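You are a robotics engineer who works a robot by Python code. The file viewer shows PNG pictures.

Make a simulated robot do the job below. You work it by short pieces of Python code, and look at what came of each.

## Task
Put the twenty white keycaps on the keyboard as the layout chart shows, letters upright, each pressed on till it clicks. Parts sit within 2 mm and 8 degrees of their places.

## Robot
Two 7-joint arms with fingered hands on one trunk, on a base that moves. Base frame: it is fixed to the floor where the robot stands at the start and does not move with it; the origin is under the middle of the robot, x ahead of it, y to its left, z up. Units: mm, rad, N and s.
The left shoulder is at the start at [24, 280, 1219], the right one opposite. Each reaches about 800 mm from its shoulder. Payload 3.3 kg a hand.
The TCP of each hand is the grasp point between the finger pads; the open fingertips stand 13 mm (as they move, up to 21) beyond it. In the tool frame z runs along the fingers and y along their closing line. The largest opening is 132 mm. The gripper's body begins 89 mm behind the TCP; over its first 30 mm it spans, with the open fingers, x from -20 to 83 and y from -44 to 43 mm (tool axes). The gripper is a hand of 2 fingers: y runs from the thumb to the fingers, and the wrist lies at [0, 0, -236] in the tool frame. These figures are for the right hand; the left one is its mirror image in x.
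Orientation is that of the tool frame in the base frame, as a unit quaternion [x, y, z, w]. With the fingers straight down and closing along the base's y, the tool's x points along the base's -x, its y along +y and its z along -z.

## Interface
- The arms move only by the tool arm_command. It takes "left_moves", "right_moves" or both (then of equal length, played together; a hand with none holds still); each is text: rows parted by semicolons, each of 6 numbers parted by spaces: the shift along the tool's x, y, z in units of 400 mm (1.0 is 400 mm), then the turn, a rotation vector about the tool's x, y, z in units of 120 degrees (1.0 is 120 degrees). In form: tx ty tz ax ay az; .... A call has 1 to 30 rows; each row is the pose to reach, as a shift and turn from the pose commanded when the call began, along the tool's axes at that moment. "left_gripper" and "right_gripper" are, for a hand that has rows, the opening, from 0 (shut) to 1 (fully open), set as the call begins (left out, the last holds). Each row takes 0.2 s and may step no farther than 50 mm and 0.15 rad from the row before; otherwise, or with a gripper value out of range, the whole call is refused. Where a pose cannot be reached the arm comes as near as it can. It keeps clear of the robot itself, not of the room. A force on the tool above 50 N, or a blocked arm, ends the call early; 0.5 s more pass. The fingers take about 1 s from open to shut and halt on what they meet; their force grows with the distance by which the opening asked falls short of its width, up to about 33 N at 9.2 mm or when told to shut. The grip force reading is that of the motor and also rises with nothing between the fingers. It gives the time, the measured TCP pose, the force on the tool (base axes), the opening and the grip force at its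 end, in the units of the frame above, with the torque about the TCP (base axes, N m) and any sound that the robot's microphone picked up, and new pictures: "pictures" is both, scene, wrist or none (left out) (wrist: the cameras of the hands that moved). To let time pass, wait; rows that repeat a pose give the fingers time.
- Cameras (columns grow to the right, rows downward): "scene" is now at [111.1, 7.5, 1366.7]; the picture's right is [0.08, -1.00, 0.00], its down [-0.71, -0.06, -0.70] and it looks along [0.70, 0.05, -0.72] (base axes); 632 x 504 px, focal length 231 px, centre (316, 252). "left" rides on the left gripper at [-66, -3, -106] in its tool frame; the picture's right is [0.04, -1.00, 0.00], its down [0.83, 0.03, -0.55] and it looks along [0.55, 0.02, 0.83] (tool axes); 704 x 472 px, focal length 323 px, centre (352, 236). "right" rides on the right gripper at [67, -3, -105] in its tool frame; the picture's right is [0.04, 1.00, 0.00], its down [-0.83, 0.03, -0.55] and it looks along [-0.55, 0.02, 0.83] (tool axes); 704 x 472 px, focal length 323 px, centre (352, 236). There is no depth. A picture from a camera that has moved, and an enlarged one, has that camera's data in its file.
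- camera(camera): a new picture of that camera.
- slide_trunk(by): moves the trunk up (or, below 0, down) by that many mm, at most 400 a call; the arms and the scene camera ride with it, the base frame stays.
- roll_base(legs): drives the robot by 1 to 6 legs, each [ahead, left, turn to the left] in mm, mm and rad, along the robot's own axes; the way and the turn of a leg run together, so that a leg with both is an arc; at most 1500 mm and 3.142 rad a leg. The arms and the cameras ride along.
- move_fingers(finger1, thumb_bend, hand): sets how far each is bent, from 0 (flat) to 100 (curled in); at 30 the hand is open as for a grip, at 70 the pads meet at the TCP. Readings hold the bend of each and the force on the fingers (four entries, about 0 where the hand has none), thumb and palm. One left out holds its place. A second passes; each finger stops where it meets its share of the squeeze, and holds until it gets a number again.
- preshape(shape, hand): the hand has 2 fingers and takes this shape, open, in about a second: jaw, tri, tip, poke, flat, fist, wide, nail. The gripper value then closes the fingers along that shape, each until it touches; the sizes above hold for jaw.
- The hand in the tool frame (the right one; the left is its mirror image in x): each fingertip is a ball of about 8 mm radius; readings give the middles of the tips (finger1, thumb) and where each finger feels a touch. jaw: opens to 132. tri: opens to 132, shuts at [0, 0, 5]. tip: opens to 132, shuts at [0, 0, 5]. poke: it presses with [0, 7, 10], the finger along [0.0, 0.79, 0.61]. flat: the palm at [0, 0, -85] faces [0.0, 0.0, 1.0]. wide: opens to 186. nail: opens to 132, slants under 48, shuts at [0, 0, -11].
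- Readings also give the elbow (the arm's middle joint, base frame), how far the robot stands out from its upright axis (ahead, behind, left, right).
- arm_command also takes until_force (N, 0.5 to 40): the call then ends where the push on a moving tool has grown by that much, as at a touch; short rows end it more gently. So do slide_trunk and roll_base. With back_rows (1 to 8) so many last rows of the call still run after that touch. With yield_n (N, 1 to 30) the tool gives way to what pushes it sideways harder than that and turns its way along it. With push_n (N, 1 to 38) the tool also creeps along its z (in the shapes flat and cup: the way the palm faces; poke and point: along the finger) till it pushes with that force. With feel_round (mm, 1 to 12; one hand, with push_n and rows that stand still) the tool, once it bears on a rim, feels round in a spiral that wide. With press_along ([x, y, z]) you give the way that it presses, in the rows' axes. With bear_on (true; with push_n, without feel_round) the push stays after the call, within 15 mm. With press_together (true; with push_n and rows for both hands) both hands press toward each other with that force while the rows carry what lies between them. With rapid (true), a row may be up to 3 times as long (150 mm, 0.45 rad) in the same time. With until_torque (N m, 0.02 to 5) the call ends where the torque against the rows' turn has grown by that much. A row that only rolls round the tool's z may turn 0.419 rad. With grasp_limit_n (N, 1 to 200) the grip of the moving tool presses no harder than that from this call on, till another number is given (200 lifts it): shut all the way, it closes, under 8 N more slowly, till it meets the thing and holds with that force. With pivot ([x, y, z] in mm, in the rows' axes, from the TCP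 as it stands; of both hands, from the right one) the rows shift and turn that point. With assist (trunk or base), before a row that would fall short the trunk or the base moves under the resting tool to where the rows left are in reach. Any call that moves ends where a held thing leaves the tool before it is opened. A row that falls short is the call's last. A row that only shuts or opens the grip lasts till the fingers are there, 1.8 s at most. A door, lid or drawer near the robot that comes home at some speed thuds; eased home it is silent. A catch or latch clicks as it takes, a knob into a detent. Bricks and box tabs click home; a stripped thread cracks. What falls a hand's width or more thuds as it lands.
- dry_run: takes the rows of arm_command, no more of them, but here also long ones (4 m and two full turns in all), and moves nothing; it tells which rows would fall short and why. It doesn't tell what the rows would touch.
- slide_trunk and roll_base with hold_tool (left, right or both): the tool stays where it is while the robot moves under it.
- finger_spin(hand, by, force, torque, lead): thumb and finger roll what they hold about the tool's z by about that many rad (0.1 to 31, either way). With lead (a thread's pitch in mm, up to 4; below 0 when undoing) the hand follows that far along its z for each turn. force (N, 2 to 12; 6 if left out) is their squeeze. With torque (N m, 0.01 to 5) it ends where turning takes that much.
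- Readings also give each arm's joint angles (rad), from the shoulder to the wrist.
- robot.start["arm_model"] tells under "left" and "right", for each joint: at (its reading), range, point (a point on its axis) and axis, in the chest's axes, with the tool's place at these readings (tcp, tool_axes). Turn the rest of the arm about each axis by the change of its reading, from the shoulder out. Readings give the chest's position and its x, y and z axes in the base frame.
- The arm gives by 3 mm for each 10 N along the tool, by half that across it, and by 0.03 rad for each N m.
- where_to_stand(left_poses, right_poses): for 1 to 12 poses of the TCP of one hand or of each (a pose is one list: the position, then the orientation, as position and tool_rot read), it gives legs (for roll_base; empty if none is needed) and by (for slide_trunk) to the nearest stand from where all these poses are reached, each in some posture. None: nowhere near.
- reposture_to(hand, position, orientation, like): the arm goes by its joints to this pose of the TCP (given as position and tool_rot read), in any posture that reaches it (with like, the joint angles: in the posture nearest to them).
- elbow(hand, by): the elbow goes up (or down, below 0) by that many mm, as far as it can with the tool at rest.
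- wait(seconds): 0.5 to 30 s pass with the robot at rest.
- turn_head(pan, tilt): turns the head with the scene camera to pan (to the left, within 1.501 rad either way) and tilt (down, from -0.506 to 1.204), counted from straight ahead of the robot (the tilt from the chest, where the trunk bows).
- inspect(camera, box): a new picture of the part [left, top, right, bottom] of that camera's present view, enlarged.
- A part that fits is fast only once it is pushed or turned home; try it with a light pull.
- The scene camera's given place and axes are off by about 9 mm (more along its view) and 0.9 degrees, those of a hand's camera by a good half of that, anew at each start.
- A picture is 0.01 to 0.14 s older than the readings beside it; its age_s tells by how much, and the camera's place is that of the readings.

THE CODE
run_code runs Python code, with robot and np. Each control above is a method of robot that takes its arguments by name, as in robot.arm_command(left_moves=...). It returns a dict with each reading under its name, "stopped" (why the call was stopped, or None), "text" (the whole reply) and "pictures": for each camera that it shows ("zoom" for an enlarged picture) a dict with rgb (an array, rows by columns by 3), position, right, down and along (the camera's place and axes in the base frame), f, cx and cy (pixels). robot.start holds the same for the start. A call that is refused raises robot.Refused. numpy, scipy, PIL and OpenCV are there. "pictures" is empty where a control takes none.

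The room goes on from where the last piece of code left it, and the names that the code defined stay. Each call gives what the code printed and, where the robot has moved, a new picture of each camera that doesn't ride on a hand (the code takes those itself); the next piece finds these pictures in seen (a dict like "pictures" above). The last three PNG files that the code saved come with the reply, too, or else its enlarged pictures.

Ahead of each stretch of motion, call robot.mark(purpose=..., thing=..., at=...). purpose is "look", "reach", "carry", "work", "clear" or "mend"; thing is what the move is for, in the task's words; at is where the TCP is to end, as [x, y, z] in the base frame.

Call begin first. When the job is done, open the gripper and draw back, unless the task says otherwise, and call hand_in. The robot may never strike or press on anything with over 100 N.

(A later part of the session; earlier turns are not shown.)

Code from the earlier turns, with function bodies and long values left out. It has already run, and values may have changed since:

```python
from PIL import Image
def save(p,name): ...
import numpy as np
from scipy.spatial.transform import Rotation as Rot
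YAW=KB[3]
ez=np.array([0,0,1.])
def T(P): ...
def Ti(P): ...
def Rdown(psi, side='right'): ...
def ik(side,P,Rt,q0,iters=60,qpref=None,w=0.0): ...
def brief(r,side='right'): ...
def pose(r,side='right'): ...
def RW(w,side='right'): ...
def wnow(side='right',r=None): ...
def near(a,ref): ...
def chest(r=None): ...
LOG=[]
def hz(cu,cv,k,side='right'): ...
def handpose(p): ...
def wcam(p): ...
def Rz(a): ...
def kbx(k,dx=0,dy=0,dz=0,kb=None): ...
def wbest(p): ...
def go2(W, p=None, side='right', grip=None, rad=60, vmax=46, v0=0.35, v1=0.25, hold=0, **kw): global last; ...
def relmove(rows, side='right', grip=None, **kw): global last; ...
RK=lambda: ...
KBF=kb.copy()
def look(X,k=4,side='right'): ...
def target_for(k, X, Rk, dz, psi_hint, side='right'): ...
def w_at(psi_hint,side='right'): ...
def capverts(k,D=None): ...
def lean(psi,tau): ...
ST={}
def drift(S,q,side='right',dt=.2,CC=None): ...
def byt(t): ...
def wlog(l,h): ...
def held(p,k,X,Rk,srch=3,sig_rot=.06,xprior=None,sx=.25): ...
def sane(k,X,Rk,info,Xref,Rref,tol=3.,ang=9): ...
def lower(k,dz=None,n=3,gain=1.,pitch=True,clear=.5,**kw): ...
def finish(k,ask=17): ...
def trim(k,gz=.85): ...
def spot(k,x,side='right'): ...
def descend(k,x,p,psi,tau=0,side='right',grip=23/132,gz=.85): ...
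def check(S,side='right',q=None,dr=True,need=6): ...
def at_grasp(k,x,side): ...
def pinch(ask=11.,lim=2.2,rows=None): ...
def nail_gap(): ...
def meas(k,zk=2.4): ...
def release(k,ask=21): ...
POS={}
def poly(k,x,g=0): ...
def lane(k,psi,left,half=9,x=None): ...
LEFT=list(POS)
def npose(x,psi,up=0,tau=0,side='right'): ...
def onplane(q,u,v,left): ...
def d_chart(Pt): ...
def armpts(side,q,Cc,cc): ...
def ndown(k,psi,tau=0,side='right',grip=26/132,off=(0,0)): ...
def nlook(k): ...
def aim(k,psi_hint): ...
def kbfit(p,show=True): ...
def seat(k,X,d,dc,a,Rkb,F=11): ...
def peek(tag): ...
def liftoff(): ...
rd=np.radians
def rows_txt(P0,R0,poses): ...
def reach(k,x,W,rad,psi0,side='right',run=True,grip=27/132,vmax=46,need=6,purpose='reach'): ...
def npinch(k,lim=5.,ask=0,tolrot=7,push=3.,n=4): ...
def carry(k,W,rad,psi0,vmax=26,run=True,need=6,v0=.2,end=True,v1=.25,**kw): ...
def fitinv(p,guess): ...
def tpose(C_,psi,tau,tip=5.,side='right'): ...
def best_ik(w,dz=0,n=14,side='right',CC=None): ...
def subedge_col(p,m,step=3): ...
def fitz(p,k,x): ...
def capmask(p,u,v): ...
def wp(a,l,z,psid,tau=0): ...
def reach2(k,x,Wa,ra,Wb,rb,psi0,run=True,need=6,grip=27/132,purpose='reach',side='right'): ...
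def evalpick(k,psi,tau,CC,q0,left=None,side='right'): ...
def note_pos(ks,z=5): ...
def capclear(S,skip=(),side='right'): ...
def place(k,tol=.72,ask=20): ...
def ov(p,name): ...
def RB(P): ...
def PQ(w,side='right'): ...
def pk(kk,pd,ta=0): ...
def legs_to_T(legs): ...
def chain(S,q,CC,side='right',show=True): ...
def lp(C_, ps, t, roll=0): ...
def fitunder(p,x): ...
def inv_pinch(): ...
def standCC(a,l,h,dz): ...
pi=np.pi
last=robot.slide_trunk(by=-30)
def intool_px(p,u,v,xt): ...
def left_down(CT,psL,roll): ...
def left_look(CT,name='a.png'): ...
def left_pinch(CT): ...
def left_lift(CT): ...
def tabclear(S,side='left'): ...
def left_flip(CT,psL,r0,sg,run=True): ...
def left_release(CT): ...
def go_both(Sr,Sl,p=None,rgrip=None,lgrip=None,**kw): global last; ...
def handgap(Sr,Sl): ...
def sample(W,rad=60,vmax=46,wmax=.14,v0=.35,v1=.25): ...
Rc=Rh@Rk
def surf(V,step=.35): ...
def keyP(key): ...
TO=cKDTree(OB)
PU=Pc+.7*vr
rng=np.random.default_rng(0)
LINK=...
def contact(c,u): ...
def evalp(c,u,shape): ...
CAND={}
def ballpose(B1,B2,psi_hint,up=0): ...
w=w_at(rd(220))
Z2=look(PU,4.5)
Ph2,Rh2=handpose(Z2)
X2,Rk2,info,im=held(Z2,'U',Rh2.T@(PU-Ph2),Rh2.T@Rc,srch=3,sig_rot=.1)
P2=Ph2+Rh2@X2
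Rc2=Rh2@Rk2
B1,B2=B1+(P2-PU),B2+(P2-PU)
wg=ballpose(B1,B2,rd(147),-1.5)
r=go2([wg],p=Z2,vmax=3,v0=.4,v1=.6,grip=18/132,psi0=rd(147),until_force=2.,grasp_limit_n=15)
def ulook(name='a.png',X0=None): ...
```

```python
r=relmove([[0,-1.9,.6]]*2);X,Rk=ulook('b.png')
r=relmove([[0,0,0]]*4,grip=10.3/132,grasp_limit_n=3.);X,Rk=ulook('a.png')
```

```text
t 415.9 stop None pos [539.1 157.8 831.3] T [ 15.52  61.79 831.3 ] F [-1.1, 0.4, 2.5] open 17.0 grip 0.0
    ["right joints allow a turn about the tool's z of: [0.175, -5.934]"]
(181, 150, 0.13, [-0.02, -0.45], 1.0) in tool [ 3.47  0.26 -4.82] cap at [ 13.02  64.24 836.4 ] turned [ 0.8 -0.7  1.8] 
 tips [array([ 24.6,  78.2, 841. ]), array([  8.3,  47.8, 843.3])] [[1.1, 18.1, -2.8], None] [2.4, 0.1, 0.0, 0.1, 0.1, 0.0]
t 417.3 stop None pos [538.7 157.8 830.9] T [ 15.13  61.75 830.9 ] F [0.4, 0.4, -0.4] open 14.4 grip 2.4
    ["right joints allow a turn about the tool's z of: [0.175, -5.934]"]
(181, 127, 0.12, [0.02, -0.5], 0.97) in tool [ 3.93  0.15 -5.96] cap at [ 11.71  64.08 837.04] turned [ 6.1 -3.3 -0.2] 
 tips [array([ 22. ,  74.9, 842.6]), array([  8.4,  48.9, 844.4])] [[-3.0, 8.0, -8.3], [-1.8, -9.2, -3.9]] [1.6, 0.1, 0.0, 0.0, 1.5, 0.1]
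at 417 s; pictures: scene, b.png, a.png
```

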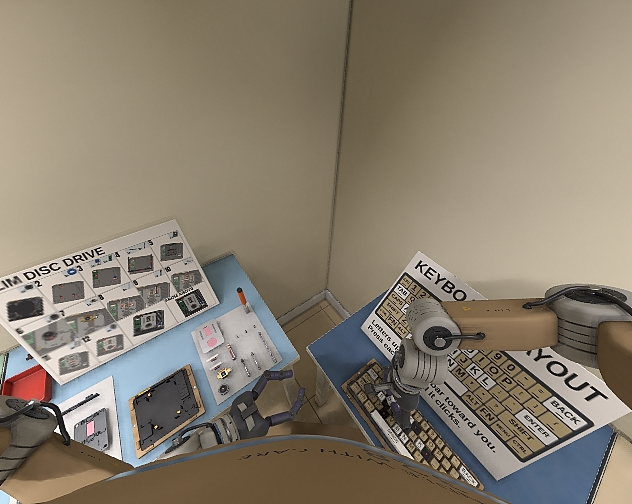

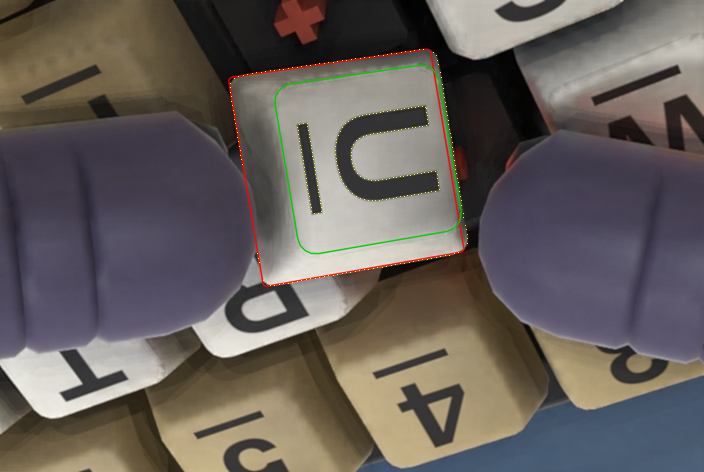

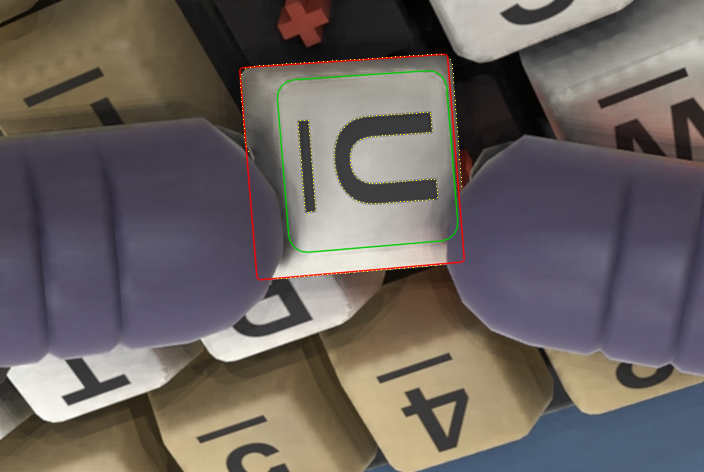

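```python
X0,Rk0=X.copy(),Rk.copy();n=pose(last,'right')[1].T@ez;r=relmove([n*z for z in(.3,.8,1.5,2.4,3.4,4.5)])
X,Rk=ulook('a.png',(X0,Rk0));print(X-X0,np.degrees(Rot.from_matrix(Rk@Rk0.T).as_rotvec()))
```

```text
t 418.8 stop None pos [539.9 155.4 834.4] T [ 16.56  59.48 834.4 ] F [-0.5, -0.5, -0.2] open 14.4 grip 3.1
    ["right joints allow a turn about the tool's z of: [0.175, -5.934]"]
(181, 127, 0.12, [0.02, -0.54], 1.0) in tool [ 3.92  0.15 -5.94] cap at [ 12.67  62.06 841.32] turned [ 6.1 -3.4 -0.2] 
 tips [array([ 23. ,  72.9, 846.9]), array([  9.4,  46.9, 848.7])] [[-2.8, 8.1, -7.8], [-3.7, -8.9, -4.2]] [1.7, 0.0, 0.1, 0.0, 1.5, 0.0]
[-0.   -0.    0.02] [-0.05 -0.04  0.01]
at 419 s; pictures: scene, a.png
```

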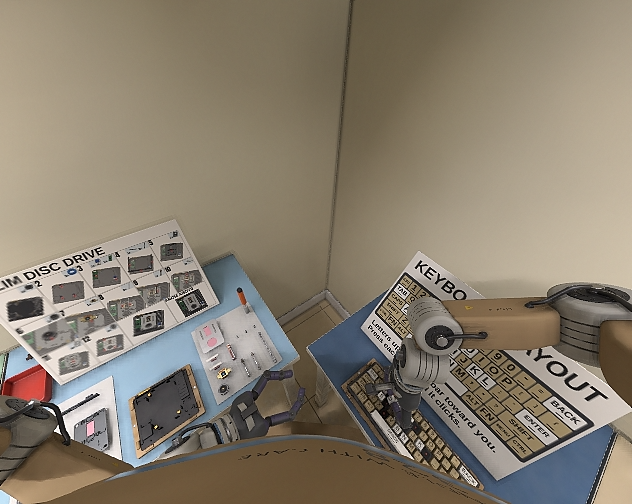

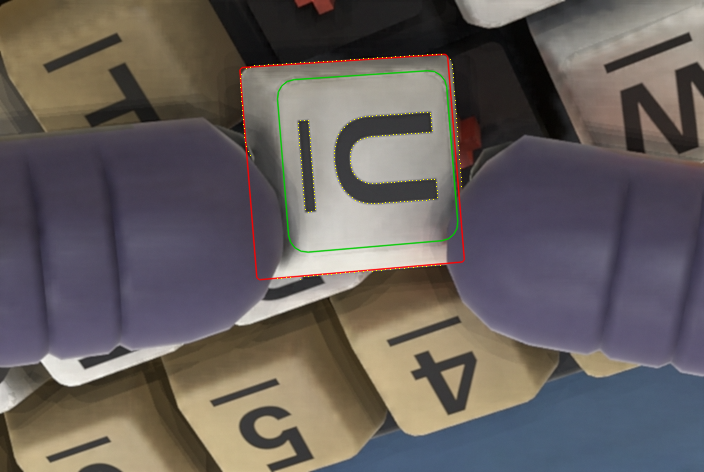

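```python
Ph,Rh=handpose(ST['A']);Rn=Rh@Rk;nn=Rn[:,2];axl=np.cross(nn,ez);tl=np.arcsin(np.linalg.norm(axl));axl/=np.linalg.norm(axl);print('tilt',np.degrees(tl),'low',(Ph+Rh@X+capverts('U')@Rn.T)[:,2].min())
def held_pose(frac,C_,zlow,psi_hint):
    Rl=Rot.from_rotvec(axl*tl*frac).as_matrix();Rt=Rl@Rh;V=(X+capverts('U')@Rk.T)@Rt.T;bc=Rt@(X+Rk@[0,0,-8.2]);P=np.r_[C_[:2]-bc[:2],zlow-V[:,2].min()]
    w_=wnow('right',{'right_position':P,'right_tool_rot':Rot.from_matrix(Rt).as_quat()});w_[3]=near(w_[3],psi_hint);return w_
w=w_at(rd(147));C0=Ph+Rh@(X+Rk@[0,0,-8.2]);C1=Ti([31,38,0])
W=[held_pose(.05,C0,836,w[3]),held_pose(.45,C1,838,w[3]),held_pose(.55,C1,835,w[3])];S=sample([w]+W,rad=[5,2],vmax=4.5,wmax=.06,v0=.3);check(S);print([T(w_[:3]).round(1) for w_ in W],np.degrees(W[-1][3:]))
print('finger gap to keys',min((TO.query(np.array([w_[:3]+RW(w_)@[x_,s*(15+o_),-11.4-h_] for s in(1,-1) for o_,h_,x_,r_ in LINK['nail']]))[0]-np.array([l[3] for l in LINK['nail']]*2)).min() for w_ in S))
```

```text
tilt 36.08498472916493 low 827.7981786210834
rows 11 hand to chart 51 at 10 to wall 286 | sim q [ 0.97  0.84 -1.8   1.96 -0.78 -0.39  2.23] elbow [ 223.19 -164.26 1214.2 ] arm clear 64 max err 0.0
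    every row is in reach
[array([ 15.9,  59.7, 843.3]), array([ 30.9,  38.9, 842.9]), array([ 31. ,  38.9, 839.3])] [146.88  12.09  14.76]
finger gap to keys 5.428818281272292
at 419 s; pictures: scene
```

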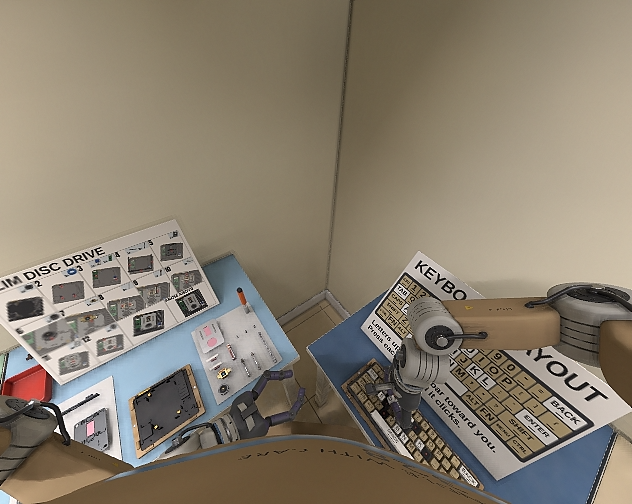

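```python
robot.mark(purpose='mend',thing='keycap U',at=[float(v) for v in W[-1][:3]])
P0,R0=handpose(ST['A']);last=robot.arm_command(right_moves=rows_txt(P0,R0,[(w_[:3],RW(w_)) for w_ in S]));LOG.append(last);brief(last)
X0,Rk0=X.copy(),Rk.copy();X,Rk=ulook('a.png',(X0,Rk0));print(X-X0,np.degrees(Rot.from_matrix(Rk@Rk0.T).as_rotvec()))
Ph,Rh=handpose(ST['A']);V=Ph+(X+capverts('U')@Rk.T)@Rh.T;print('low corner',T(V[V[:,2].argmin()]),'tilt',np.degrees(np.arccos((Rh@Rk)[2,2])))
```

```text
t 421.5 stop None pos [554.2 132.9 839.1] T [ 33.02  38.5  839.1 ] F [-0.4, 0.6, 0.4] open 12.5 grip 3.1
    ["right joints allow a turn about the tool's z of: [0.873, -5.411]"]
(181, 117, 0.14, [0.05, -1.12], 0.99) in tool [ 3.56 -0.03 -3.58] cap at [ 30.11  39.11 843.6 ] turned [24.3  4.5  0.1] 
 tips [array([ 41.7,  49.2, 850.3]), array([ 29.1,  23.6, 850.7])] [[-4.3, 7.3, -4.8], [-4.8, -9.5, -4.2]] [1.9, 0.1, 0.1, 0.0, 2.0, 0.0]
[-0.36 -0.18  2.35] [-5.22 -2.82 -1.82]
low corner [ 27.89  49.39 832.86] tilt 18.13213828019835
at 421 s; pictures: scene, a.png
```

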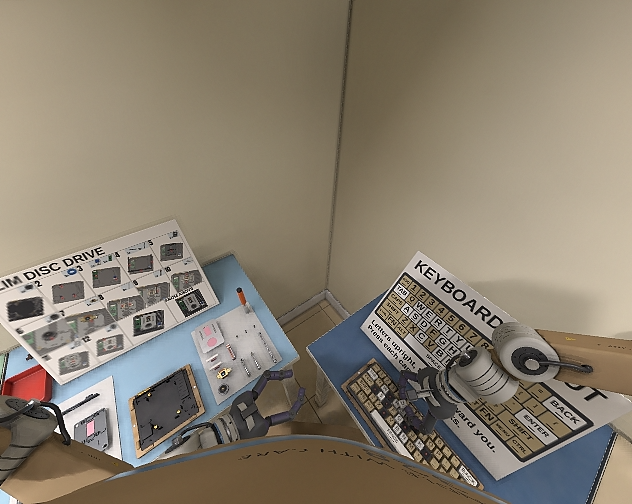

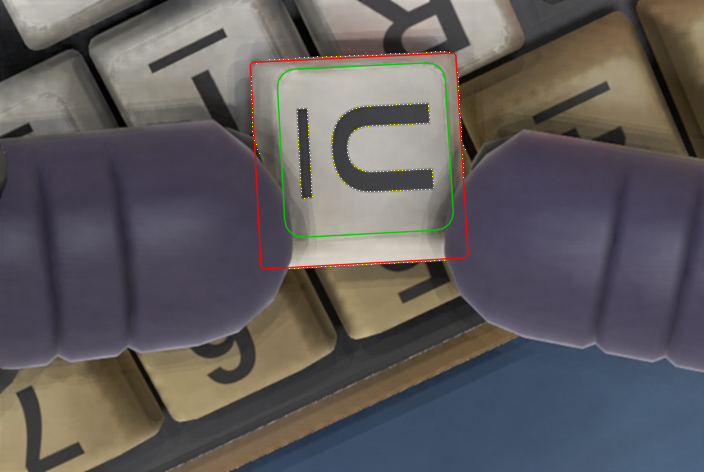

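```python
r=relmove([[0,0,0]]*2,grip=26/132,grasp_limit_n=15)
Z4=look(Ti([31,38,841.5]),4.5);Ph,Rh=handpose(Z4);Rn=Rh@Rk;ya=np.arctan2(Rn[1,0],Rn[0,0]);X,Rk,info,im=held(Z4,'U',Rh.T@(Ti([31,38,841.5])-Ph),Rh.T@Rz(ya),srch=5,sig_rot=.15);Image.fromarray(im).save('a.png')
PU=Ph+Rh@X;Rc=Rh@Rk;print(info,T(PU),np.degrees(Rot.from_matrix(Rc).as_rotvec()));save(hz(352,236,2),'b.png')
```

```text
t 422.8 stop None pos [554.1 132.9 839.1] T [ 32.92  38.49 839.1 ] F [0.3, 0.8, -0.4] open 24.7 grip 0.1
    ["right joints allow a turn about the tool's z of: [0.873, -5.411]"]
(181, 142, 0.18, [-0.05, 0.41], 1.0) [ 32.18  37.87 840.92] [  0.47   0.49 -28.86]
at 423 s; pictures: scene, a.png, b.png
```

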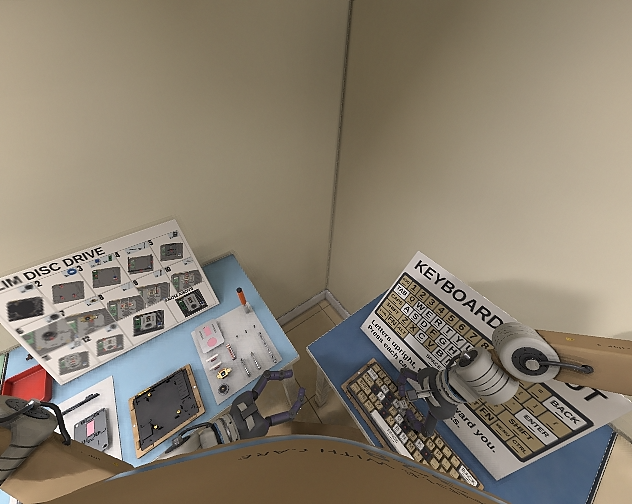

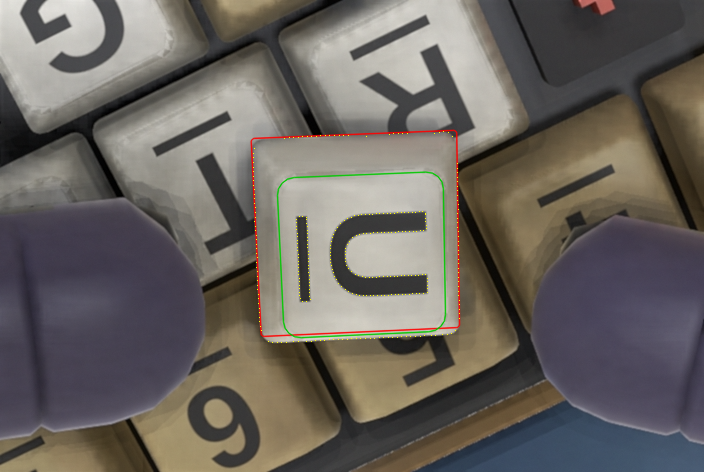

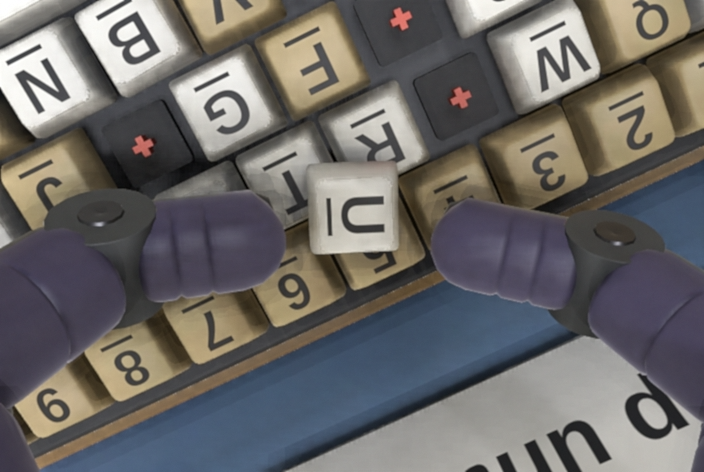

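```python
k='U';ya=np.arctan2(Rc[1,0],Rc[0,0]);psi=ya+1.5*pi;w=w_at(rd(147));P2=PU.copy();Rc2=Rz(ya);xp=np.r_[PU[:2],ya,841.3]
W=[np.r_[npose(xp,psi,33.2+17)[:3],w[3]+.3,w[4:]*.75],npose(xp,psi-.1,33.2+17),npose(xp,psi,33.2+10)];check(sample([w]+W,rad=3,vmax=25));assert ST['ok']
r=go2(W,p=Z4,rad=3,vmax=25,grip=26/132,psi0=rd(147));X,Rk=ulook('b.png');Ph,Rh=handpose(ST['A']);P2=Ph+Rh@X
o_=wcam(ST['A'])['position'];P2=o_+(P2-o_)*(841.2-o_[2])/(P2[2]-o_[2]);print(T(P2),T(PU));xp[:2]=(P2[:2]+PU[:2])/2
r=go2([npose(xp,psi,33.2-1.5)],p=ST['A'],vmax=4,v0=1,v1=.5,psi0=psi,until_force=2.);X,Rk=ulook('a.png')
```

```text
rows 15 hand to chart 38 at 14 to wall 285 | sim q [ 1.19  0.45 -2.02  1.98 -1.12 -0.55  1.19] elbow [ 199.47  -46.69 1225.95] arm clear 64 max err 0.0
    every row is in reach
t 426.1 stop None pos [552.4 134.9 840.8] T [ 31.03  40.32 840.8 ] F [0.1, 0.2, -0.5] open 25.1 grip 0.1
    ["right joints allow a turn about the tool's z of: [1.92, -4.363]"]
    n 15 err [-0.9   2.55 -0.  ] [-0.22 -0.08 -0.31] q [ 1.19  0.44 -2.02  1.99 -1.13 -0.56  1.22] elbow [ 198.94  -43.36 1227.2 ]
(181, 143, 0.13, [-0.16, -0.5], 1.0) in tool [ 1.3  -1.56  0.17] cap at [ 31.55  38.16 840.7 ] turned [-0.2 -0.3  0.1] 
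 tips [array([ 11.5,  48.3, 852.3]), array([ 50.6,  31.4, 853.6])] None [0.1, 0.0, 0.0, 0.0, 0.1, 0.1]
[ 31.44  37.88 841.2 ] [ 32.18  37.87 840.92]
t 427.7 stop stopped in row 4 (right hand): the force on the tool changed by as much as was asked; the commanded pose now lies on the row's line, as far along as the tool got pos [552.3 131.5 830.7] T [ 31.26  36.92 830.7 ] F [-0.6, -0.1, 1.0] open 25.1 grip 0.0
    ["right joints allow a turn about the tool's z of: [1.92, -4.363]", "stopped in row 4 (right hand): the force on the tool changed by as much as was asked; the commanded pose now lies on the row's line, as far along as the tool got"]
    n 4 err [-0.64 -0.89  1.4 ] [-0.38  0.    0.  ] q [ 1.16  0.45 -2.03  1.96 -1.09 -0.58  1.17] elbow [ 197.11  -47.16 1219.8 ]
(181, 155, 0.15, [-0.17, -0.51], 1.0) in tool [ -1.21   0.71 -10.74] cap at [ 30.85  38.27 841.03] turned [-0.2  0.1  0.1] 
 tips [array([ 12. ,  45.3, 841.8]), array([ 51. ,  28.3, 842.9])] [[-0.8, 15.6, -3.6], None] [0.7, 0.1, 0.0, 0.0, 0.0, 0.1]
at 428 s; pictures: scene, b.png, a.png
```

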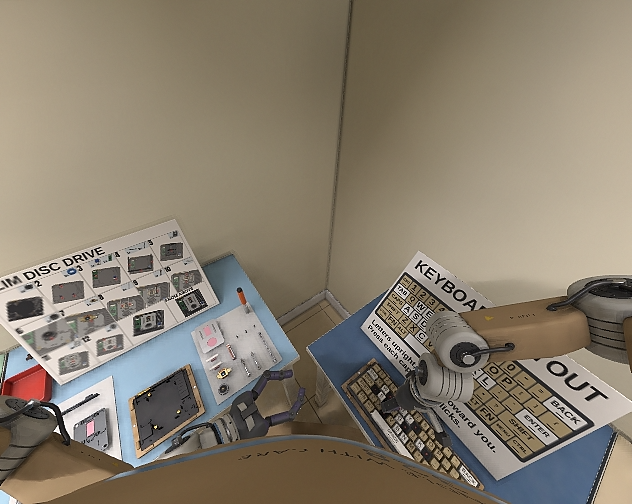

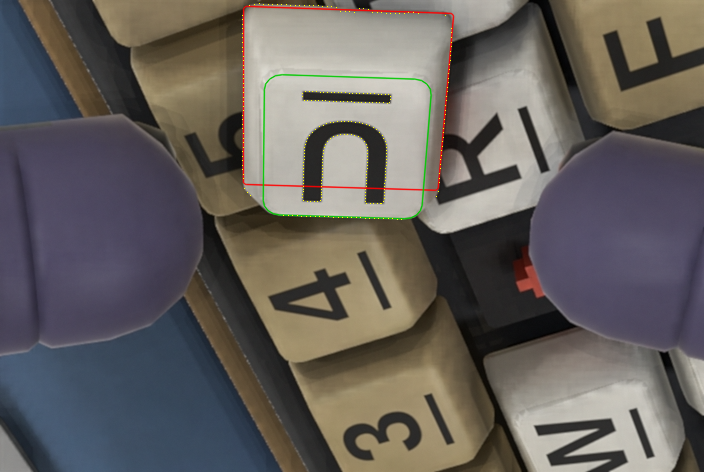

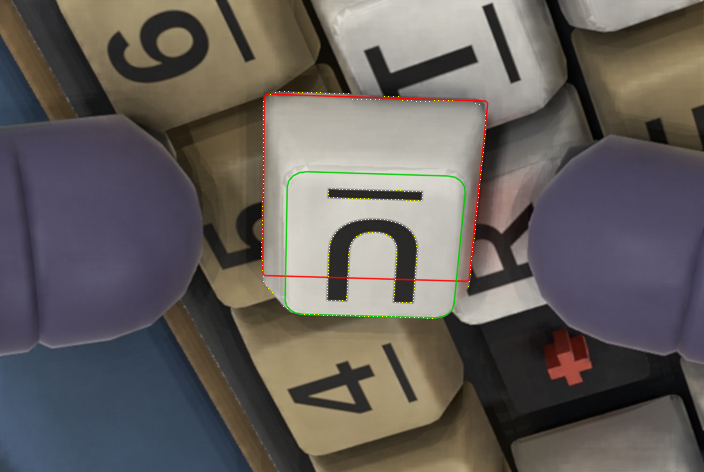

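```python
ST.update(k='U',side='right',psi=psi,tau=0)
r=relmove([[0,0,0]]*4,grip=11/132,grasp_limit_n=2.8,push_n=1.5);X,Rk=ulook('a.png');ST['Xg']=X.copy();f=r['right_finger forces'];assert min(f[0],f[4])>1.2
n=pose(last,'right')[1].T@ez;robot.mark(purpose='carry',thing='keycap U',at=[float(v) for v in kbx(k,dz=4)]);r=relmove([n*z for z in(0,.4,.9,1.6,2.6,4.)]);peek('lifted');ST['Xg'][0]=(ST['X'][0]+X[0])/2
```

```text
t 429.1 stop None pos [552.8 131.1 830. ] T [ 31.8   36.57 830.  ] F [-0.5, -0.2, 4.1] open 12.9 grip 2.8
    ["right joints allow a turn about the tool's z of: [1.92, -4.363]"]
(181, 99, 0.17, [-0.17, -0.21], 1.0) in tool [ -1.5   -0.59 -10.62] cap at [ 33.07  37.38 840.91] turned [-0.1 -0.   0.3] 
 tips [array([ 19.9,  41.7, 841.7]), array([ 46.2,  29.2, 842. ])] [[0.0, 8.1, -6.4], [-0.9, -11.4, -5.7]] [3.3, 0.0, 0.1, 0.0, 4.6, 0.0]
t 430.8 stop None pos [553.8 129.7 832.9] T [ 32.93  35.28 832.9 ] F [0.6, 0.1, 0.3] open 12.4 grip 3.1
    ["right joints allow a turn about the tool's z of: [1.92, -4.363]"]
  lifted tips [[-0.3, 13.2, -11.4], [0.6, -15.2, -11.2]] [[-0.3, 7.4, -6.1], [0.5, -9.4, -8.1]] [2.1, 0.0, 0.0, 0.0, 2.1, 0.0] 
   in hand [ -1.25  -0.77 -10.54] d [ 0.25 -0.18  0.08] [-0.21  1.02  0.04] (181, 106, 0.19, [-0.17, -0.99], 1.0)
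at 431 s; pictures: scene, a.png, b.png
```

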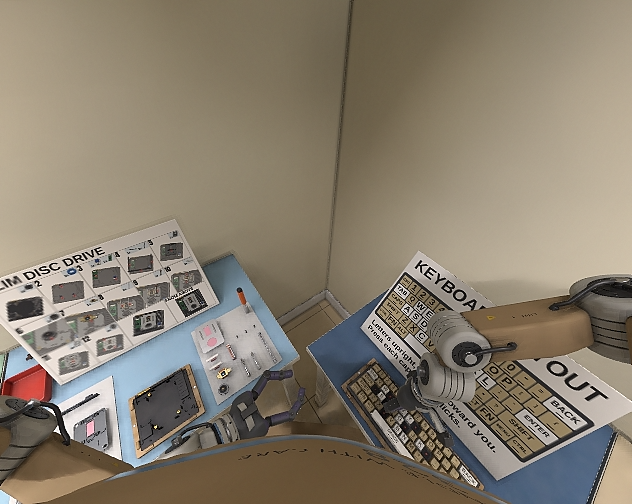

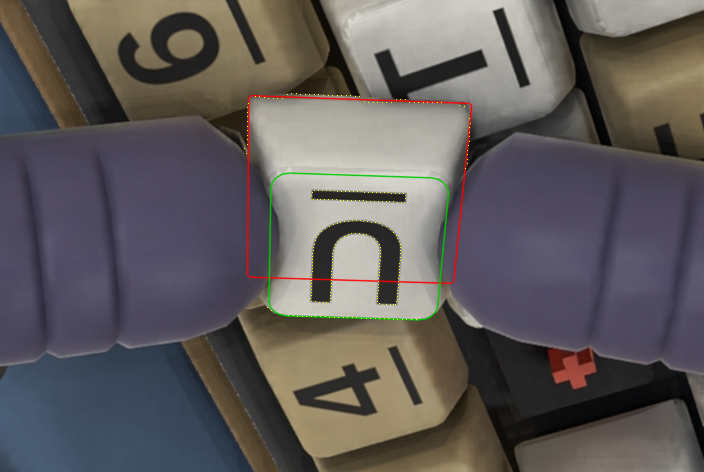

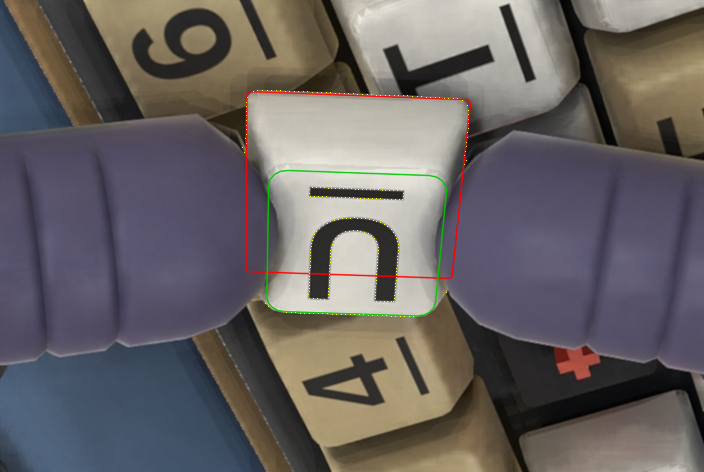

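```python
wt=target_for(k,ST['X']+[0,0,.3],ST['Rk'],13.,rd(174));w=w_at(psi);print(T(wt[:3]),np.degrees(wt[3:]))
Wc=[np.r_[Ti([32,31,835.5]),w[3]-.25,w[4:]],np.r_[Ti([28,8,835.8]),wt[3]+.03,wt[4:]],wt]
carry(k,Wc,[3,6],psi,vmax=9,v0=.35)
```

```text
[ 20.88  -9.22 836.03] [174.52  -0.3   -1.03]
rows 13 hand to chart 35 at 0 to wall 328 | sim q [ 1.04  0.54 -1.94  2.1  -1.24 -0.73  2.4 ] elbow [ 199.63  -82.13 1195.73] arm clear 76 max err 0.0
    every row is in reach
    swing [ 3.24 -1.7   3.56]
t 433.7 stop None pos [535.9  88.5 837. ] T [ 19.2   -7.49 837.  ] F [-0.7, -0.3, 0.2] open 12.1 grip 2.6
    ["right joints allow a turn about the tool's z of: [0.524, -5.585]"]
    n 13 err [-1.5   1.89  0.97] [-0.14  0.25  0.  ] q [ 1.03  0.54 -1.94  2.11 -1.25 -0.75  2.42] elbow [ 200.45  -82.71 1192.5 ]
  tips [[-0.3, 13.2, -11.4], [0.6, -15.2, -11.2]] [[0.2, 7.9, -5.9], [-0.3, -9.1, -7.7]] [1.9, 0.0, 0.0, 0.0, 2.0, 0.1]
  kb feats 20 shift [-0.08  0.61  0.18] [ 0.2  -0.17  0.04] res 0.09
  in hand [ -1.3   -0.78 -10.39] creep 0.08 [ 0.1   0.24 -0.02] (181, 108, 0.19, [-0.14, -1.25], 1.0) 
  from seat (right, back, up) [-1.06 -1.61 13.18] turn [-0.44  0.33 -0.05]
at 434 s; pictures: scene, b.png
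```

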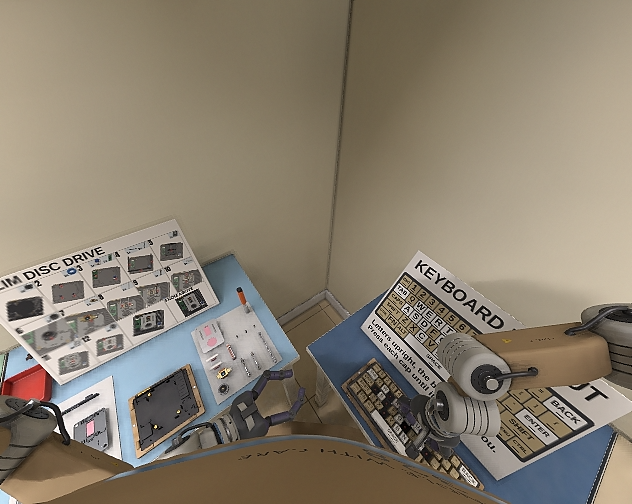

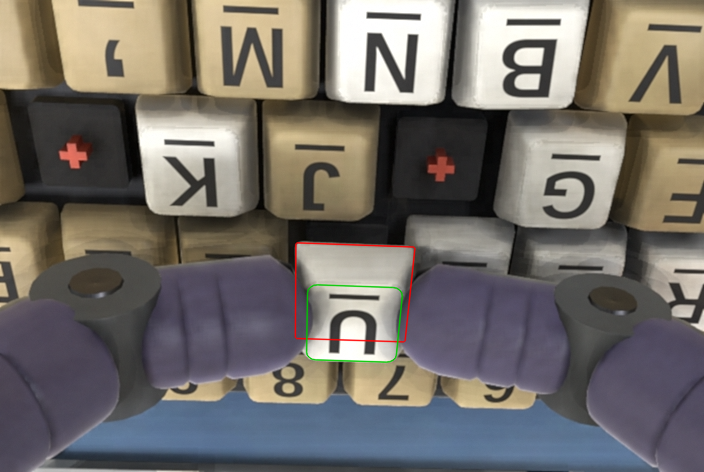

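```python
place(k)
```

```text
aim dz 9.5 shift [-1.4  -0.96  3.67] turn [-0.    0.   -0.05]
t 434.5 stop None pos [539.2  88.  831.6] T [ 22.54  -7.66 831.6 ] F [0.6, 0.0, 0.4] open 12.1 grip 3.1
    ["right joints allow a turn about the tool's z of: [0.698, -5.585]"]
  tips [[-0.3, 13.2, -11.4], [0.6, -15.2, -11.2]] [[0.0, 7.3, -5.7], [-0.3, -9.7, -7.6]] [1.9, 0.0, 0.0, 0.1, 1.9, 0.0]
  kb feats 18 shift [-0.97  0.99  0.06] [ 0.16 -0.12 -0.02] res 0.15
  in hand [ -1.31  -0.78 -10.37] creep 0.01 [-0.01  0.02 -0.01] (181, 107, 0.19, [-0.15, -1.26], 1.0) 
  from seat (right, back, up) [-0.06  0.66  9.57] turn [-0.44  0.3   0.03]
  gap 1.5
t 435.5 stop None pos [539.2  88.2 831.7] T [ 22.52  -7.46 831.7 ] F [-0.3, -0.5, 0.0] open 18.5 grip 0.1
    ["right joints allow a turn about the tool's z of: [0.698, -5.585]"]
  tips [[-0.4, 17.7, -11.2], [0.4, -19.5, -11.5]] None
  kb feats 17 shift [-1.06  0.8  -0.03] [ 0.17 -0.09  0.02] res 0.11
  in tool [-0.65 -1.3  -1.5 ] (181, 119, 0.1, [-0.26, -0.7], 0.99) | top from seat [0.16 0.08 0.69] if centred [0.16 0.01 0.81] turn [-0.51 -0.23  0.11]
t 436.2 stop None pos [538.7  87.1 834.2] T [ 22.13  -8.61 834.2 ] F [0.3, 0.1, 0.3] open 18.5 grip 0.1
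    ["right joints allow a turn about the tool's z of: [0.698, -5.585]"]
t 438.8 stop stopped in row 8 (right hand): the force on the tool changed by as much as was asked; the commanded pose now lies on the row's line, as far along as the tool got pos [538.9  87.4 829.6] T [ 22.3   -8.29 829.6 ] F [0.0, 0.1, 2.6] open 0.1 grip 14.3
    ["right joints allow a turn about the tool's z of: [0.698, -5.585]", 'heard: snap', "stopped in row 8 (right hand): the force on the tool changed by as much as was asked; the commanded pose now lies on the row's line, as far along as the tool got"]
  CLICK U 13
at 439 s; pictures: scene, b.png, a.png
```

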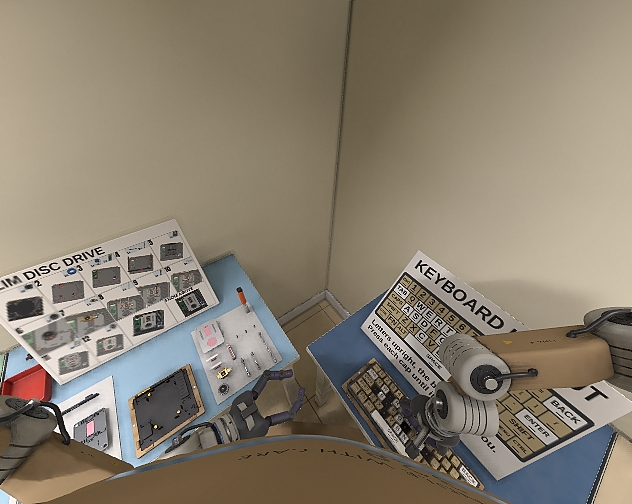

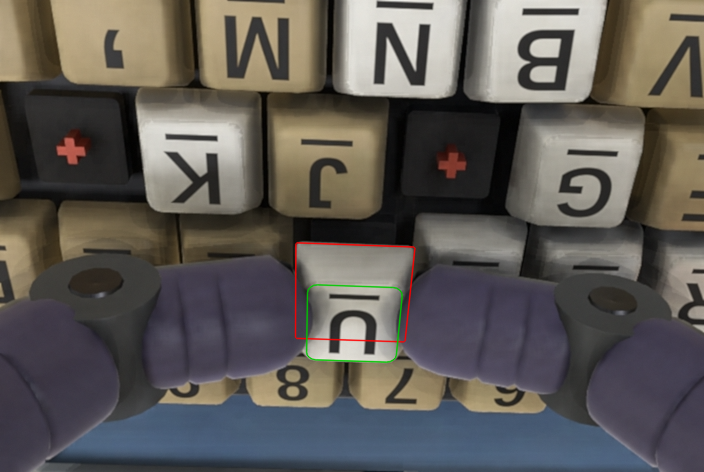

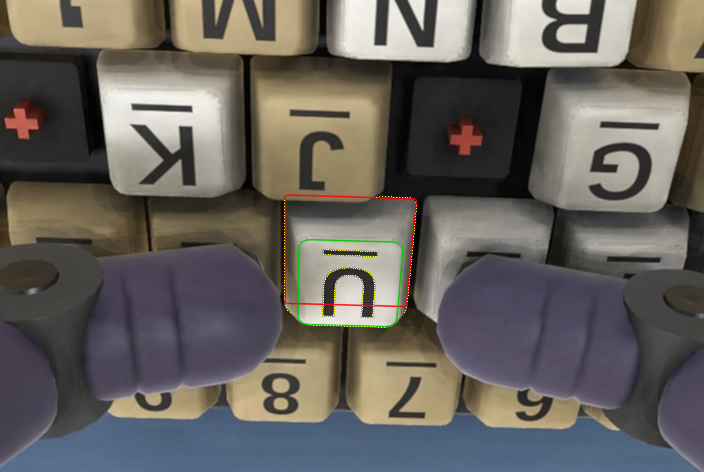

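```python
print(LEFT)
OPT={'C':(213,7,264),'L':(180,6,444),'E':(266,0,174),'ENTER':(180,0,444),'A':(228,0,264),'H':(158,7,264),'D':(151,0,264)}
def pickpose(kk,up=0):
    pd,ta,_=OPT[kk];x=np.array(POS[kk]);ps=x[2]+pi/2*np.round((rd(pd)-x[2])/(pi/2));return npose(x,ps,up,rd(ta))
def route(kk):
    w0=pickpose(kk);a,l,_=T(w0[:3]);p0=np.degrees(w0[3]);p1=OPT[kk][2];f=lambda t:195+(p1-195)*t
    return [w0,wp(361,l-25,813,190),wp(361,-85,805,195),wp(352,-254,803,f(.15)),wp(150,-252,803,f(.45)),wp(25,-228,842,f(.65)),np.r_[kbx(kk,dz=15),rd(p1),0,0]]
def evalstand(CC,ks,q0):
    for kk in ks:
        R_=route(kk);S=sample(R_,rad=40,vmax=40,wmax=.3);q=np.array(q0);out=[];Cc,cc=CC
        for w_ in sample([np.r_[kbx('U',dz=25),rd(174),0,0],wp(35,-245,850,200),wp(352,-254,850,200),wp(361,T(R_[0][:3])[1]-25,840,190),R_[0]],vmax=60,wmax=.3):q,e=ik('right',Cc.T@(w_[:3]-cc),Cc.T@RW(w_),q)
        qp=q.copy();print(' ',kk,'pick q4',q[3].round(2),'swing',drift(sample(R_,rad=40,vmax=18),qp,CC=CC).round(),end='');chain(S,qp,CC)
q0=last['right_joint angles'];print('here');evalstand(chest(),['C','ENTER','L','E'],q0)
for st in((-272,-5,78,0),(-285,0,85,0)):
    CC=standCC(*st);q,e=ik('right',CC[0].T@(kbx('U',dz=25)-CC[1]),CC[0].T@Rdown(rd(174)),[.8,.9,-1.9,2.2,-1.2,-.7,2.4]);print(st,q,e);evalstand(CC,list(OPT),q)
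```

```text
['ENTER', 'L', 'E', 'A', 'H', 'D', 'C']
here
  C pick q4 0.84 swing [ 23. 200. 272.]  n 24 q [ 0.99  0.33 -1.77  1.94 -1.41 -0.65  0.92] elbow [ 163.  -35. 1178.] arm 16 at 2 hand [26. 13.] table 59 err 0.0 margin 0.05
  ENTER pick q4 0.26 swing [ -55. -225.  291.]  n 23 q [ 0.7   0.88 -1.83  2.34 -1.2  -1.04 -2.5 ] elbow [ 201. -206. 1175.] arm 10 at 2 hand [17. 14.] table 61 err 0.0 margin 0.15
  L pick q4 0.24 swing [-200. -286.  241.]  n 25 q [ 1.29  0.37 -2.46  2.26 -0.85 -0.79 -2.13] elbow [ 196.  -28. 1240.] arm 10 at 0 hand [17. 15.] table 60 err 9.1 margin 0.0
  E pick q4 0.37 swing [-37. 102. 704.]  n 30 q [ 0.99 -0.36 -1.75  0.03 -1.34 -0.06  1.31] elbow [  -1.   78. 1190.] arm -49 at 23 hand [ 8. 17.] table 57 err 275.8 margin 0.0
(-272, -5, 78, 0) [ 0.71  0.88 -1.95  2.42 -1.18 -1.14  2.77] 0.0010833946781856135
  C pick q4 1.42 swing [-514.  639.  248.]  n 24 q [-0.07  0.7  -1.38  2.3   1.22 -1.63 -1.57] elbow [ 169.  -89. 1099.] arm 17 at 21 hand [26. 13.] table 59 err 0.0 margin 0.04
  L pick q4 1.13 swing [-2246. -1148.   307.]  n 25 q [ 0.9   0.42 -2.57  2.38 -1.01 -1.32 -1.45] elbow [ 151.  129. 1150.] arm 12 at 0 hand [17. 15.] table 60 err 31.6 margin 0.0
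  E pick q4 1.28 swing [1074.   88.  348.]  n 30 q [ 0.69  0.83 -1.63  2.27 -1.36 -0.9   2.73] elbow [ 227.   51. 1170.] arm 14 at 4 hand [ 8. 17.] table 57 err 15.7 margin 0.1
  ENTER pick q4 1.35 swing [-2095.  -178.   247.]  n 23 q [ 0.62  0.48 -2.55  2.33 -1.12 -1.56 -1.4 ] elbow [ 154.   62. 1108.] arm 19 at 1 hand [17. 14.] table 61 err 51.6 margin 0.0
  A pick q4 1.08 swing [ 193. 2275.  385.]  n 29 q [ 0.94  0.68 -1.86  2.2  -1.28 -0.8   1.28] elbow [ 205.  111. 1187.] arm 9 at 2 hand [21. 20.] table 58 err 16.1 margin 0.13
  H pick q4 0.67 swing [-4905.  2736.   351.]  n 28 q [-0.54  0.71 -0.95  2.36  0.99 -1.46 -1.65] elbow [ 153. -184. 1127.] arm 2 at 0 hand [27. 15.] table 58 err 0.0 margin 0.13
  D pick q4 0.8 swing [  45. 2789.  390.]  n 30 q [-0.64  0.29 -0.36  2.3   0.26 -1.61 -1.58] elbow [  50. -202. 1097.] arm 6 at 2 hand [10. 20.] table 58 err 0.0 margin 0.13
(-285, 0, 85, 0) [ 0.01  1.22 -1.66  2.42  0.22 -1.19  1.32] 0.024736161522456335
  C pick q4 1.38 swing [-104.   59.  252.]  n 24 q [-0.2   0.78 -1.38  2.35  1.33 -1.5  -1.55] elbow [ 177.  -61. 1115.] arm 20 at 2 hand [26. 13.] table 59 err 0.0 margin 0.12
  L pick q4 1.21 swing [-433. -235.  328.]  n 25 q [ 0.68  0.9  -2.57  2.36  0.36 -1.27 -3.  ] elbow [ 223.   80. 1173.] arm 20 at 2 hand [17. 15.] table 60 err 44.1 margin 0.0
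  E pick q4 1.36 swing [661.  17. 338.]  n 30 q [ 0.31  0.99 -1.3   2.33 -1.3  -1.02  2.58] elbow [ 231.   39. 1168.] arm 20 at 5 hand [ 8. 17.] table 57 err 0.0 margin 0.13
  ENTER pick q4 1.39 swing [-381. -207.  300.]  n 23 q [ 0.53  0.83 -2.57  2.28  0.42 -1.27 -3.  ] elbow [ 209.   63. 1148.] arm 20 at 2 hand [17. 14.] table 61 err 67.8 margin 0.0
  A pick q4 1.2 swing [ 136. 1148.  375.]  n 29 q [ 0.91  0.81 -1.96  2.29 -1.14 -0.9   1.28] elbow [ 205.  145. 1196.] arm 20 at 3 hand [21. 20.] table 58 err 0.0 margin 0.13
  H pick q4 0.85 swing [-221.  706.  328.]  n 28 q [-0.01  1.07 -1.3   2.38 -0.78 -1.24  0.53] elbow [ 238.  -19. 1174.] arm 12 at 0 hand [27. 15.] table 58 err 0.0 margin 0.13
  D pick q4 0.99 swing [  75. 1289.  378.]  n 30 q [ 0.52  0.88 -1.59  2.34 -1.36 -1.05  1.26] elbow [ 212.   80. 1159.] arm 18 at 2 hand [10. 20.] table 58 err 25.6 margin 0.11
at 439 s; pictures: none, as the robot has not moved
```

```python
def wq(a,l,z,psid,la=0):return np.r_[Ti([a,l,z]),rd(psid),lean(YAW,rd(la))]
def route(kk,la=0,al=68,p1=None):
    w0=pickpose(kk);a,l,_=T(w0[:3]);p1=OPT[kk][2] if p1 is None else p1;f=lambda t:195+(p1-195)*t;lk=T(kbx(kk))[1]
    R_=[w0,wp(361,l-25,813,190),wp(361,-85,805,195),wp(352,-254,803,f(.15)),wp(150,-252,803,f(.4)),wq(al-8,-228,842,f(.55),la*.6)]
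    if lk>-20:R_+=[wq(al,lk-45,843,f(.9),la)]
    return R_+[np.r_[kbx(kk,dz=15),rd(p1),0,0]]
def evalstand(CC,ks,q0,**kw):
    for kk in ks:
        R_=route(kk,**kw);q=np.array(q0);Cc,cc=CC
        for w_ in sample([np.r_[Ti([60,-10,850]),rd(174),0,0],wp(60,-245,850,200),wp(352,-254,850,200),wp(361,T(R_[0][:3])[1]-25,840,190),R_[0]],vmax=60,wmax=.3):q,e=ik('right',Cc.T@(w_[:3]-cc),Cc.T@RW(w_),q)
        qp=q.copy();print(' ',kk,'q4',q[3].round(2),'sw',drift(sample(R_,rad=40,vmax=18),qp,CC=CC).round(),end='');chain(sample(R_,rad=40,vmax=40,wmax=.3),qp,CC)
for st in((-268,0,62,0),(-272,-5,78,0),(-272,-5,78,20)):
    CC=standCC(*st);q,e=ik('right',CC[0].T@(Ti([60,-10,850])-CC[1]),CC[0].T@Rdown(rd(174)),[.9,.8,-1.9,2.1,-1.2,-.7,2.4]);print(st,'S',T(armpts('right',q,*CC)[2][1]).round(),q,round(e,1))
    evalstand(CC,['C','L','E','ENTER','A'] if st[2]<70 else list(OPT),q,la=0 if st[2]<70 else 15,al=60)
```

```text
(-268, 0, 62, 0) S [ -10. -114. 1339.] [ 0.93  0.91 -1.88  2.28 -1.14 -0.82  2.34] 0.0
  C q4 1.21 sw [ 41. 351. 304.]  n 24 q [ 0.94  0.46 -1.84  2.13 -1.42 -0.77  1.21] elbow [ 184.   28. 1171.] arm 14 at 2 hand [15. 13.] table 59 err 0.0 margin 0.05
  L q4 0.65 sw [-380. -353.  276.]  n 25 q [ 0.73  0.73 -1.89  2.34 -1.37 -1.06 -2.01] elbow [ 214.  -62. 1158.] arm 10 at 2 hand [13. 14.] table 61 err 0.0 margin 0.1
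  E q4 0.94 sw [314.  84. 345.]  n 29 q [ 0.87  0.61 -1.64  2.08 -1.42 -0.73  2.52] elbow [ 208.  -10. 1172.] arm 9 at 5 hand [ 8. 17.] table 57 err 0.0 margin 0.05
  ENTER q4 1.02 sw [-200. -223.  220.]  n 24 q [ 0.72  1.   -2.3   2.39 -0.27 -1.23 -3.  ] elbow [ 244. -134. 1195.] arm 12 at 2 hand [13. 14.] table 61 err 13.2 margin 0.0
  A q4 0.53 sw [ 68. 318. 397.]  n 29 q [ 0.91  0.48 -1.63  1.98 -1.45 -0.69  0.99] elbow [ 187.   22. 1170.] arm 7 at 3 hand [14. 20.] table 58 err 0.0 margin 0.02
(-272, -5, 78, 0) S [   7.  -43. 1339.] [ 0.63  1.19 -1.9   2.39 -0.67 -1.04  2.09] 0.0
  C q4 1.42 sw [309. 388. 359.]  n 24 q [ 0.9   0.56 -2.    2.29 -1.36 -0.94  1.55] elbow [ 179.  121. 1168.] arm 20 at 2 hand [ 1. 13.] table 59 err 0.0 margin 0.08
  L q4 1.16 sw [-1419. -1077.   275.]  n 26 q [ 0.89  0.43 -2.55  2.38 -1.03 -1.32 -1.44] elbow [ 152.  127. 1149.] arm 16 at 0 hand [11. 15.] table 60 err 20.0 margin 0.0
  E q4 1.31 sw [ 235. -218.  387.]  n 29 q [ 0.76  0.82 -1.72  2.27 -1.31 -0.9   2.74] elbow [ 228.   61. 1177.] arm 17 at 4 hand [ 8. 17.] table 57 err 0.0 margin 0.16
  ENTER q4 1.37 sw [-1829.  -116.   239.]  n 24 q [ 0.62  0.48 -2.55  2.33 -1.12 -1.56 -1.4 ] elbow [ 153.   62. 1108.] arm 20 at 2 hand [11. 14.] table 61 err 47.8 margin 0.0
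  A q4 1.13 sw [161. 240. 417.]  n 29 q [ 0.82  0.7  -1.69  2.19 -1.39 -0.82  1.25] elbow [ 205.   93. 1171.] arm 15 at 2 hand [ 0. 20.] table 58 err 0.0 margin 0.06
  H q4 0.72 sw [379. 482. 410.]  n 28 q [ 0.73  0.72 -1.95  2.36 -1.35 -1.11  1.44] elbow [ 207.   67. 1155.] arm 11 at 0 hand [ 1. 15.] table 58 err 0.0 margin 0.12
  D q4 0.86 sw [209. 225. 420.]  n 30 q [ 0.83  0.71 -1.84  2.28 -1.35 -0.92  1.34] elbow [ 207.   89. 1171.] arm 13 at 3 hand [ 1. 20.] table 58 err 0.0 margin 0.11
(-272, -5, 78, 20) S [   7.  -43. 1359.] [ 0.59  1.17 -1.92  2.3  -0.51 -1.02  1.95] 0.0
  C q4 1.34 sw [201. 114. 333.]  n 24 q [ 0.81  0.62 -1.94  2.2  -1.25 -0.97  1.33] elbow [ 189.   98. 1177.] arm 20 at 2 hand [ 1. 13.] table 59 err 0.0 margin 0.22
  L q4 1.08 sw [-186. -143.  255.]  n 26 q [ 0.74  0.83 -2.57  2.3   0.28 -1.25 -3.  ] elbow [ 232.   35. 1188.] arm 20 at 1 hand [11. 15.] table 60 err 11.3 margin 0.0
  E q4 1.24 sw [ 122. -177.  360.]  n 29 q [ 0.63  0.84 -1.61  2.18 -1.22 -0.93  2.54] elbow [ 228.   38. 1184.] arm 20 at 5 hand [ 8. 17.] table 57 err 0.0 margin 0.24
  ENTER q4 1.29 sw [-193. -145.  240.]  n 24 q [ 0.61  0.8  -2.57  2.26  0.31 -1.27 -3.  ] elbow [ 223.   17. 1170.] arm 20 at 2 hand [11. 14.] table 61 err 41.6 margin 0.0
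  A q4 1.07 sw [123.  87. 388.]  n 29 q [ 0.8   0.71 -1.73  2.11 -1.26 -0.84  1.11] elbow [ 206.   86. 1187.] arm 19 at 3 hand [ 0. 20.] table 58 err 0.0 margin 0.21
  H q4 0.62 sw [179. 155. 373.]  n 28 q [ 0.59  0.83 -1.82  2.27 -1.1  -1.13  1.03] elbow [ 223.   28. 1173.] arm 18 at 0 hand [ 1. 15.] table 58 err 0.0 margin 0.23
  D q4 0.79 sw [129. 118. 382.]  n 30 q [ 0.76  0.74 -1.82  2.19 -1.21 -0.94  1.15] elbow [ 211.   73. 1184.] arm 19 at 4 hand [ 1. 20.] table 58 err 0.0 margin 0.26
at 439 s; pictures: none, as the robot has not moved
```

```python
Hb=hz(352,205,2.4);Xk0,Rk0_,F=kbfit(Hb)
x=np.array(POS['C']);robot.mark(purpose='reach',thing='keycap C',at=[float(x[0]),float(x[1]),798.])
w=w_at(rd(174));r=go2([np.r_[w[:2],850,w[3:]],np.r_[Ti([40,-45,862]),w[3],0,0]],p=Hb,rad=12,psi0=rd(174),grip=27/132,grasp_limit_n=15)
last=robot.roll_base(legs=[[0,0,float(rd(12))]]);LOG.append(last);brief(last);print(last['robot x, y, heading'],np.degrees(last['robot x, y, heading'][2]-YAW),T(last['left_position']))
Hb=hz(352,205,2.4);Xk,Rkb,F=kbfit(Hb);Ph,Rh=handpose(Hb);print('keyboard now',Ph+Rh@Xk-KBF[:3],np.degrees(Rot.from_matrix(Rh@Rkb@RK().T).as_rotvec()));save(Hb,'a.png')
```

```text
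kb feats 17 shift [ 0.08 -0.04 -0.1 ] [ 0.04 -0.13  0.01] res 0.08
t 440.0 stop None pos [552.7  47.9 862.8] T [ 39.94 -46.23 862.8 ] F [-0.1, 0.2, 0.2] open 26.3 grip 0.1
    ["right joints allow a turn about the tool's z of: [0.524, -5.411]"]
    n 4 err [-0.18 -1.22  0.8 ] [ 0.   -0.22  0.13] q [ 1.12  0.71 -2.02  2.29 -1.2  -0.73  2.39] elbow [ 224.47 -120.11 1227.6 ]
t 441.0 stop None pos [562.  113.5 862.5] T [ 42.7   19.97 862.5 ] F [-0.7, 0.2, -0.2] open 26.5 grip 0.0
[251.9, 116.4, 0.99] 62.40727893830185 [-211.29  235.37  877.4 ]
  kb feats 23 shift [-1.26  0.45 -0.06] [0.04 0.05 0.04] res 0.05
keyboard now [1.16 0.59 0.1 ] [-0.04  0.05 -0.04]
at 441 s; pictures: scene, a.png
```

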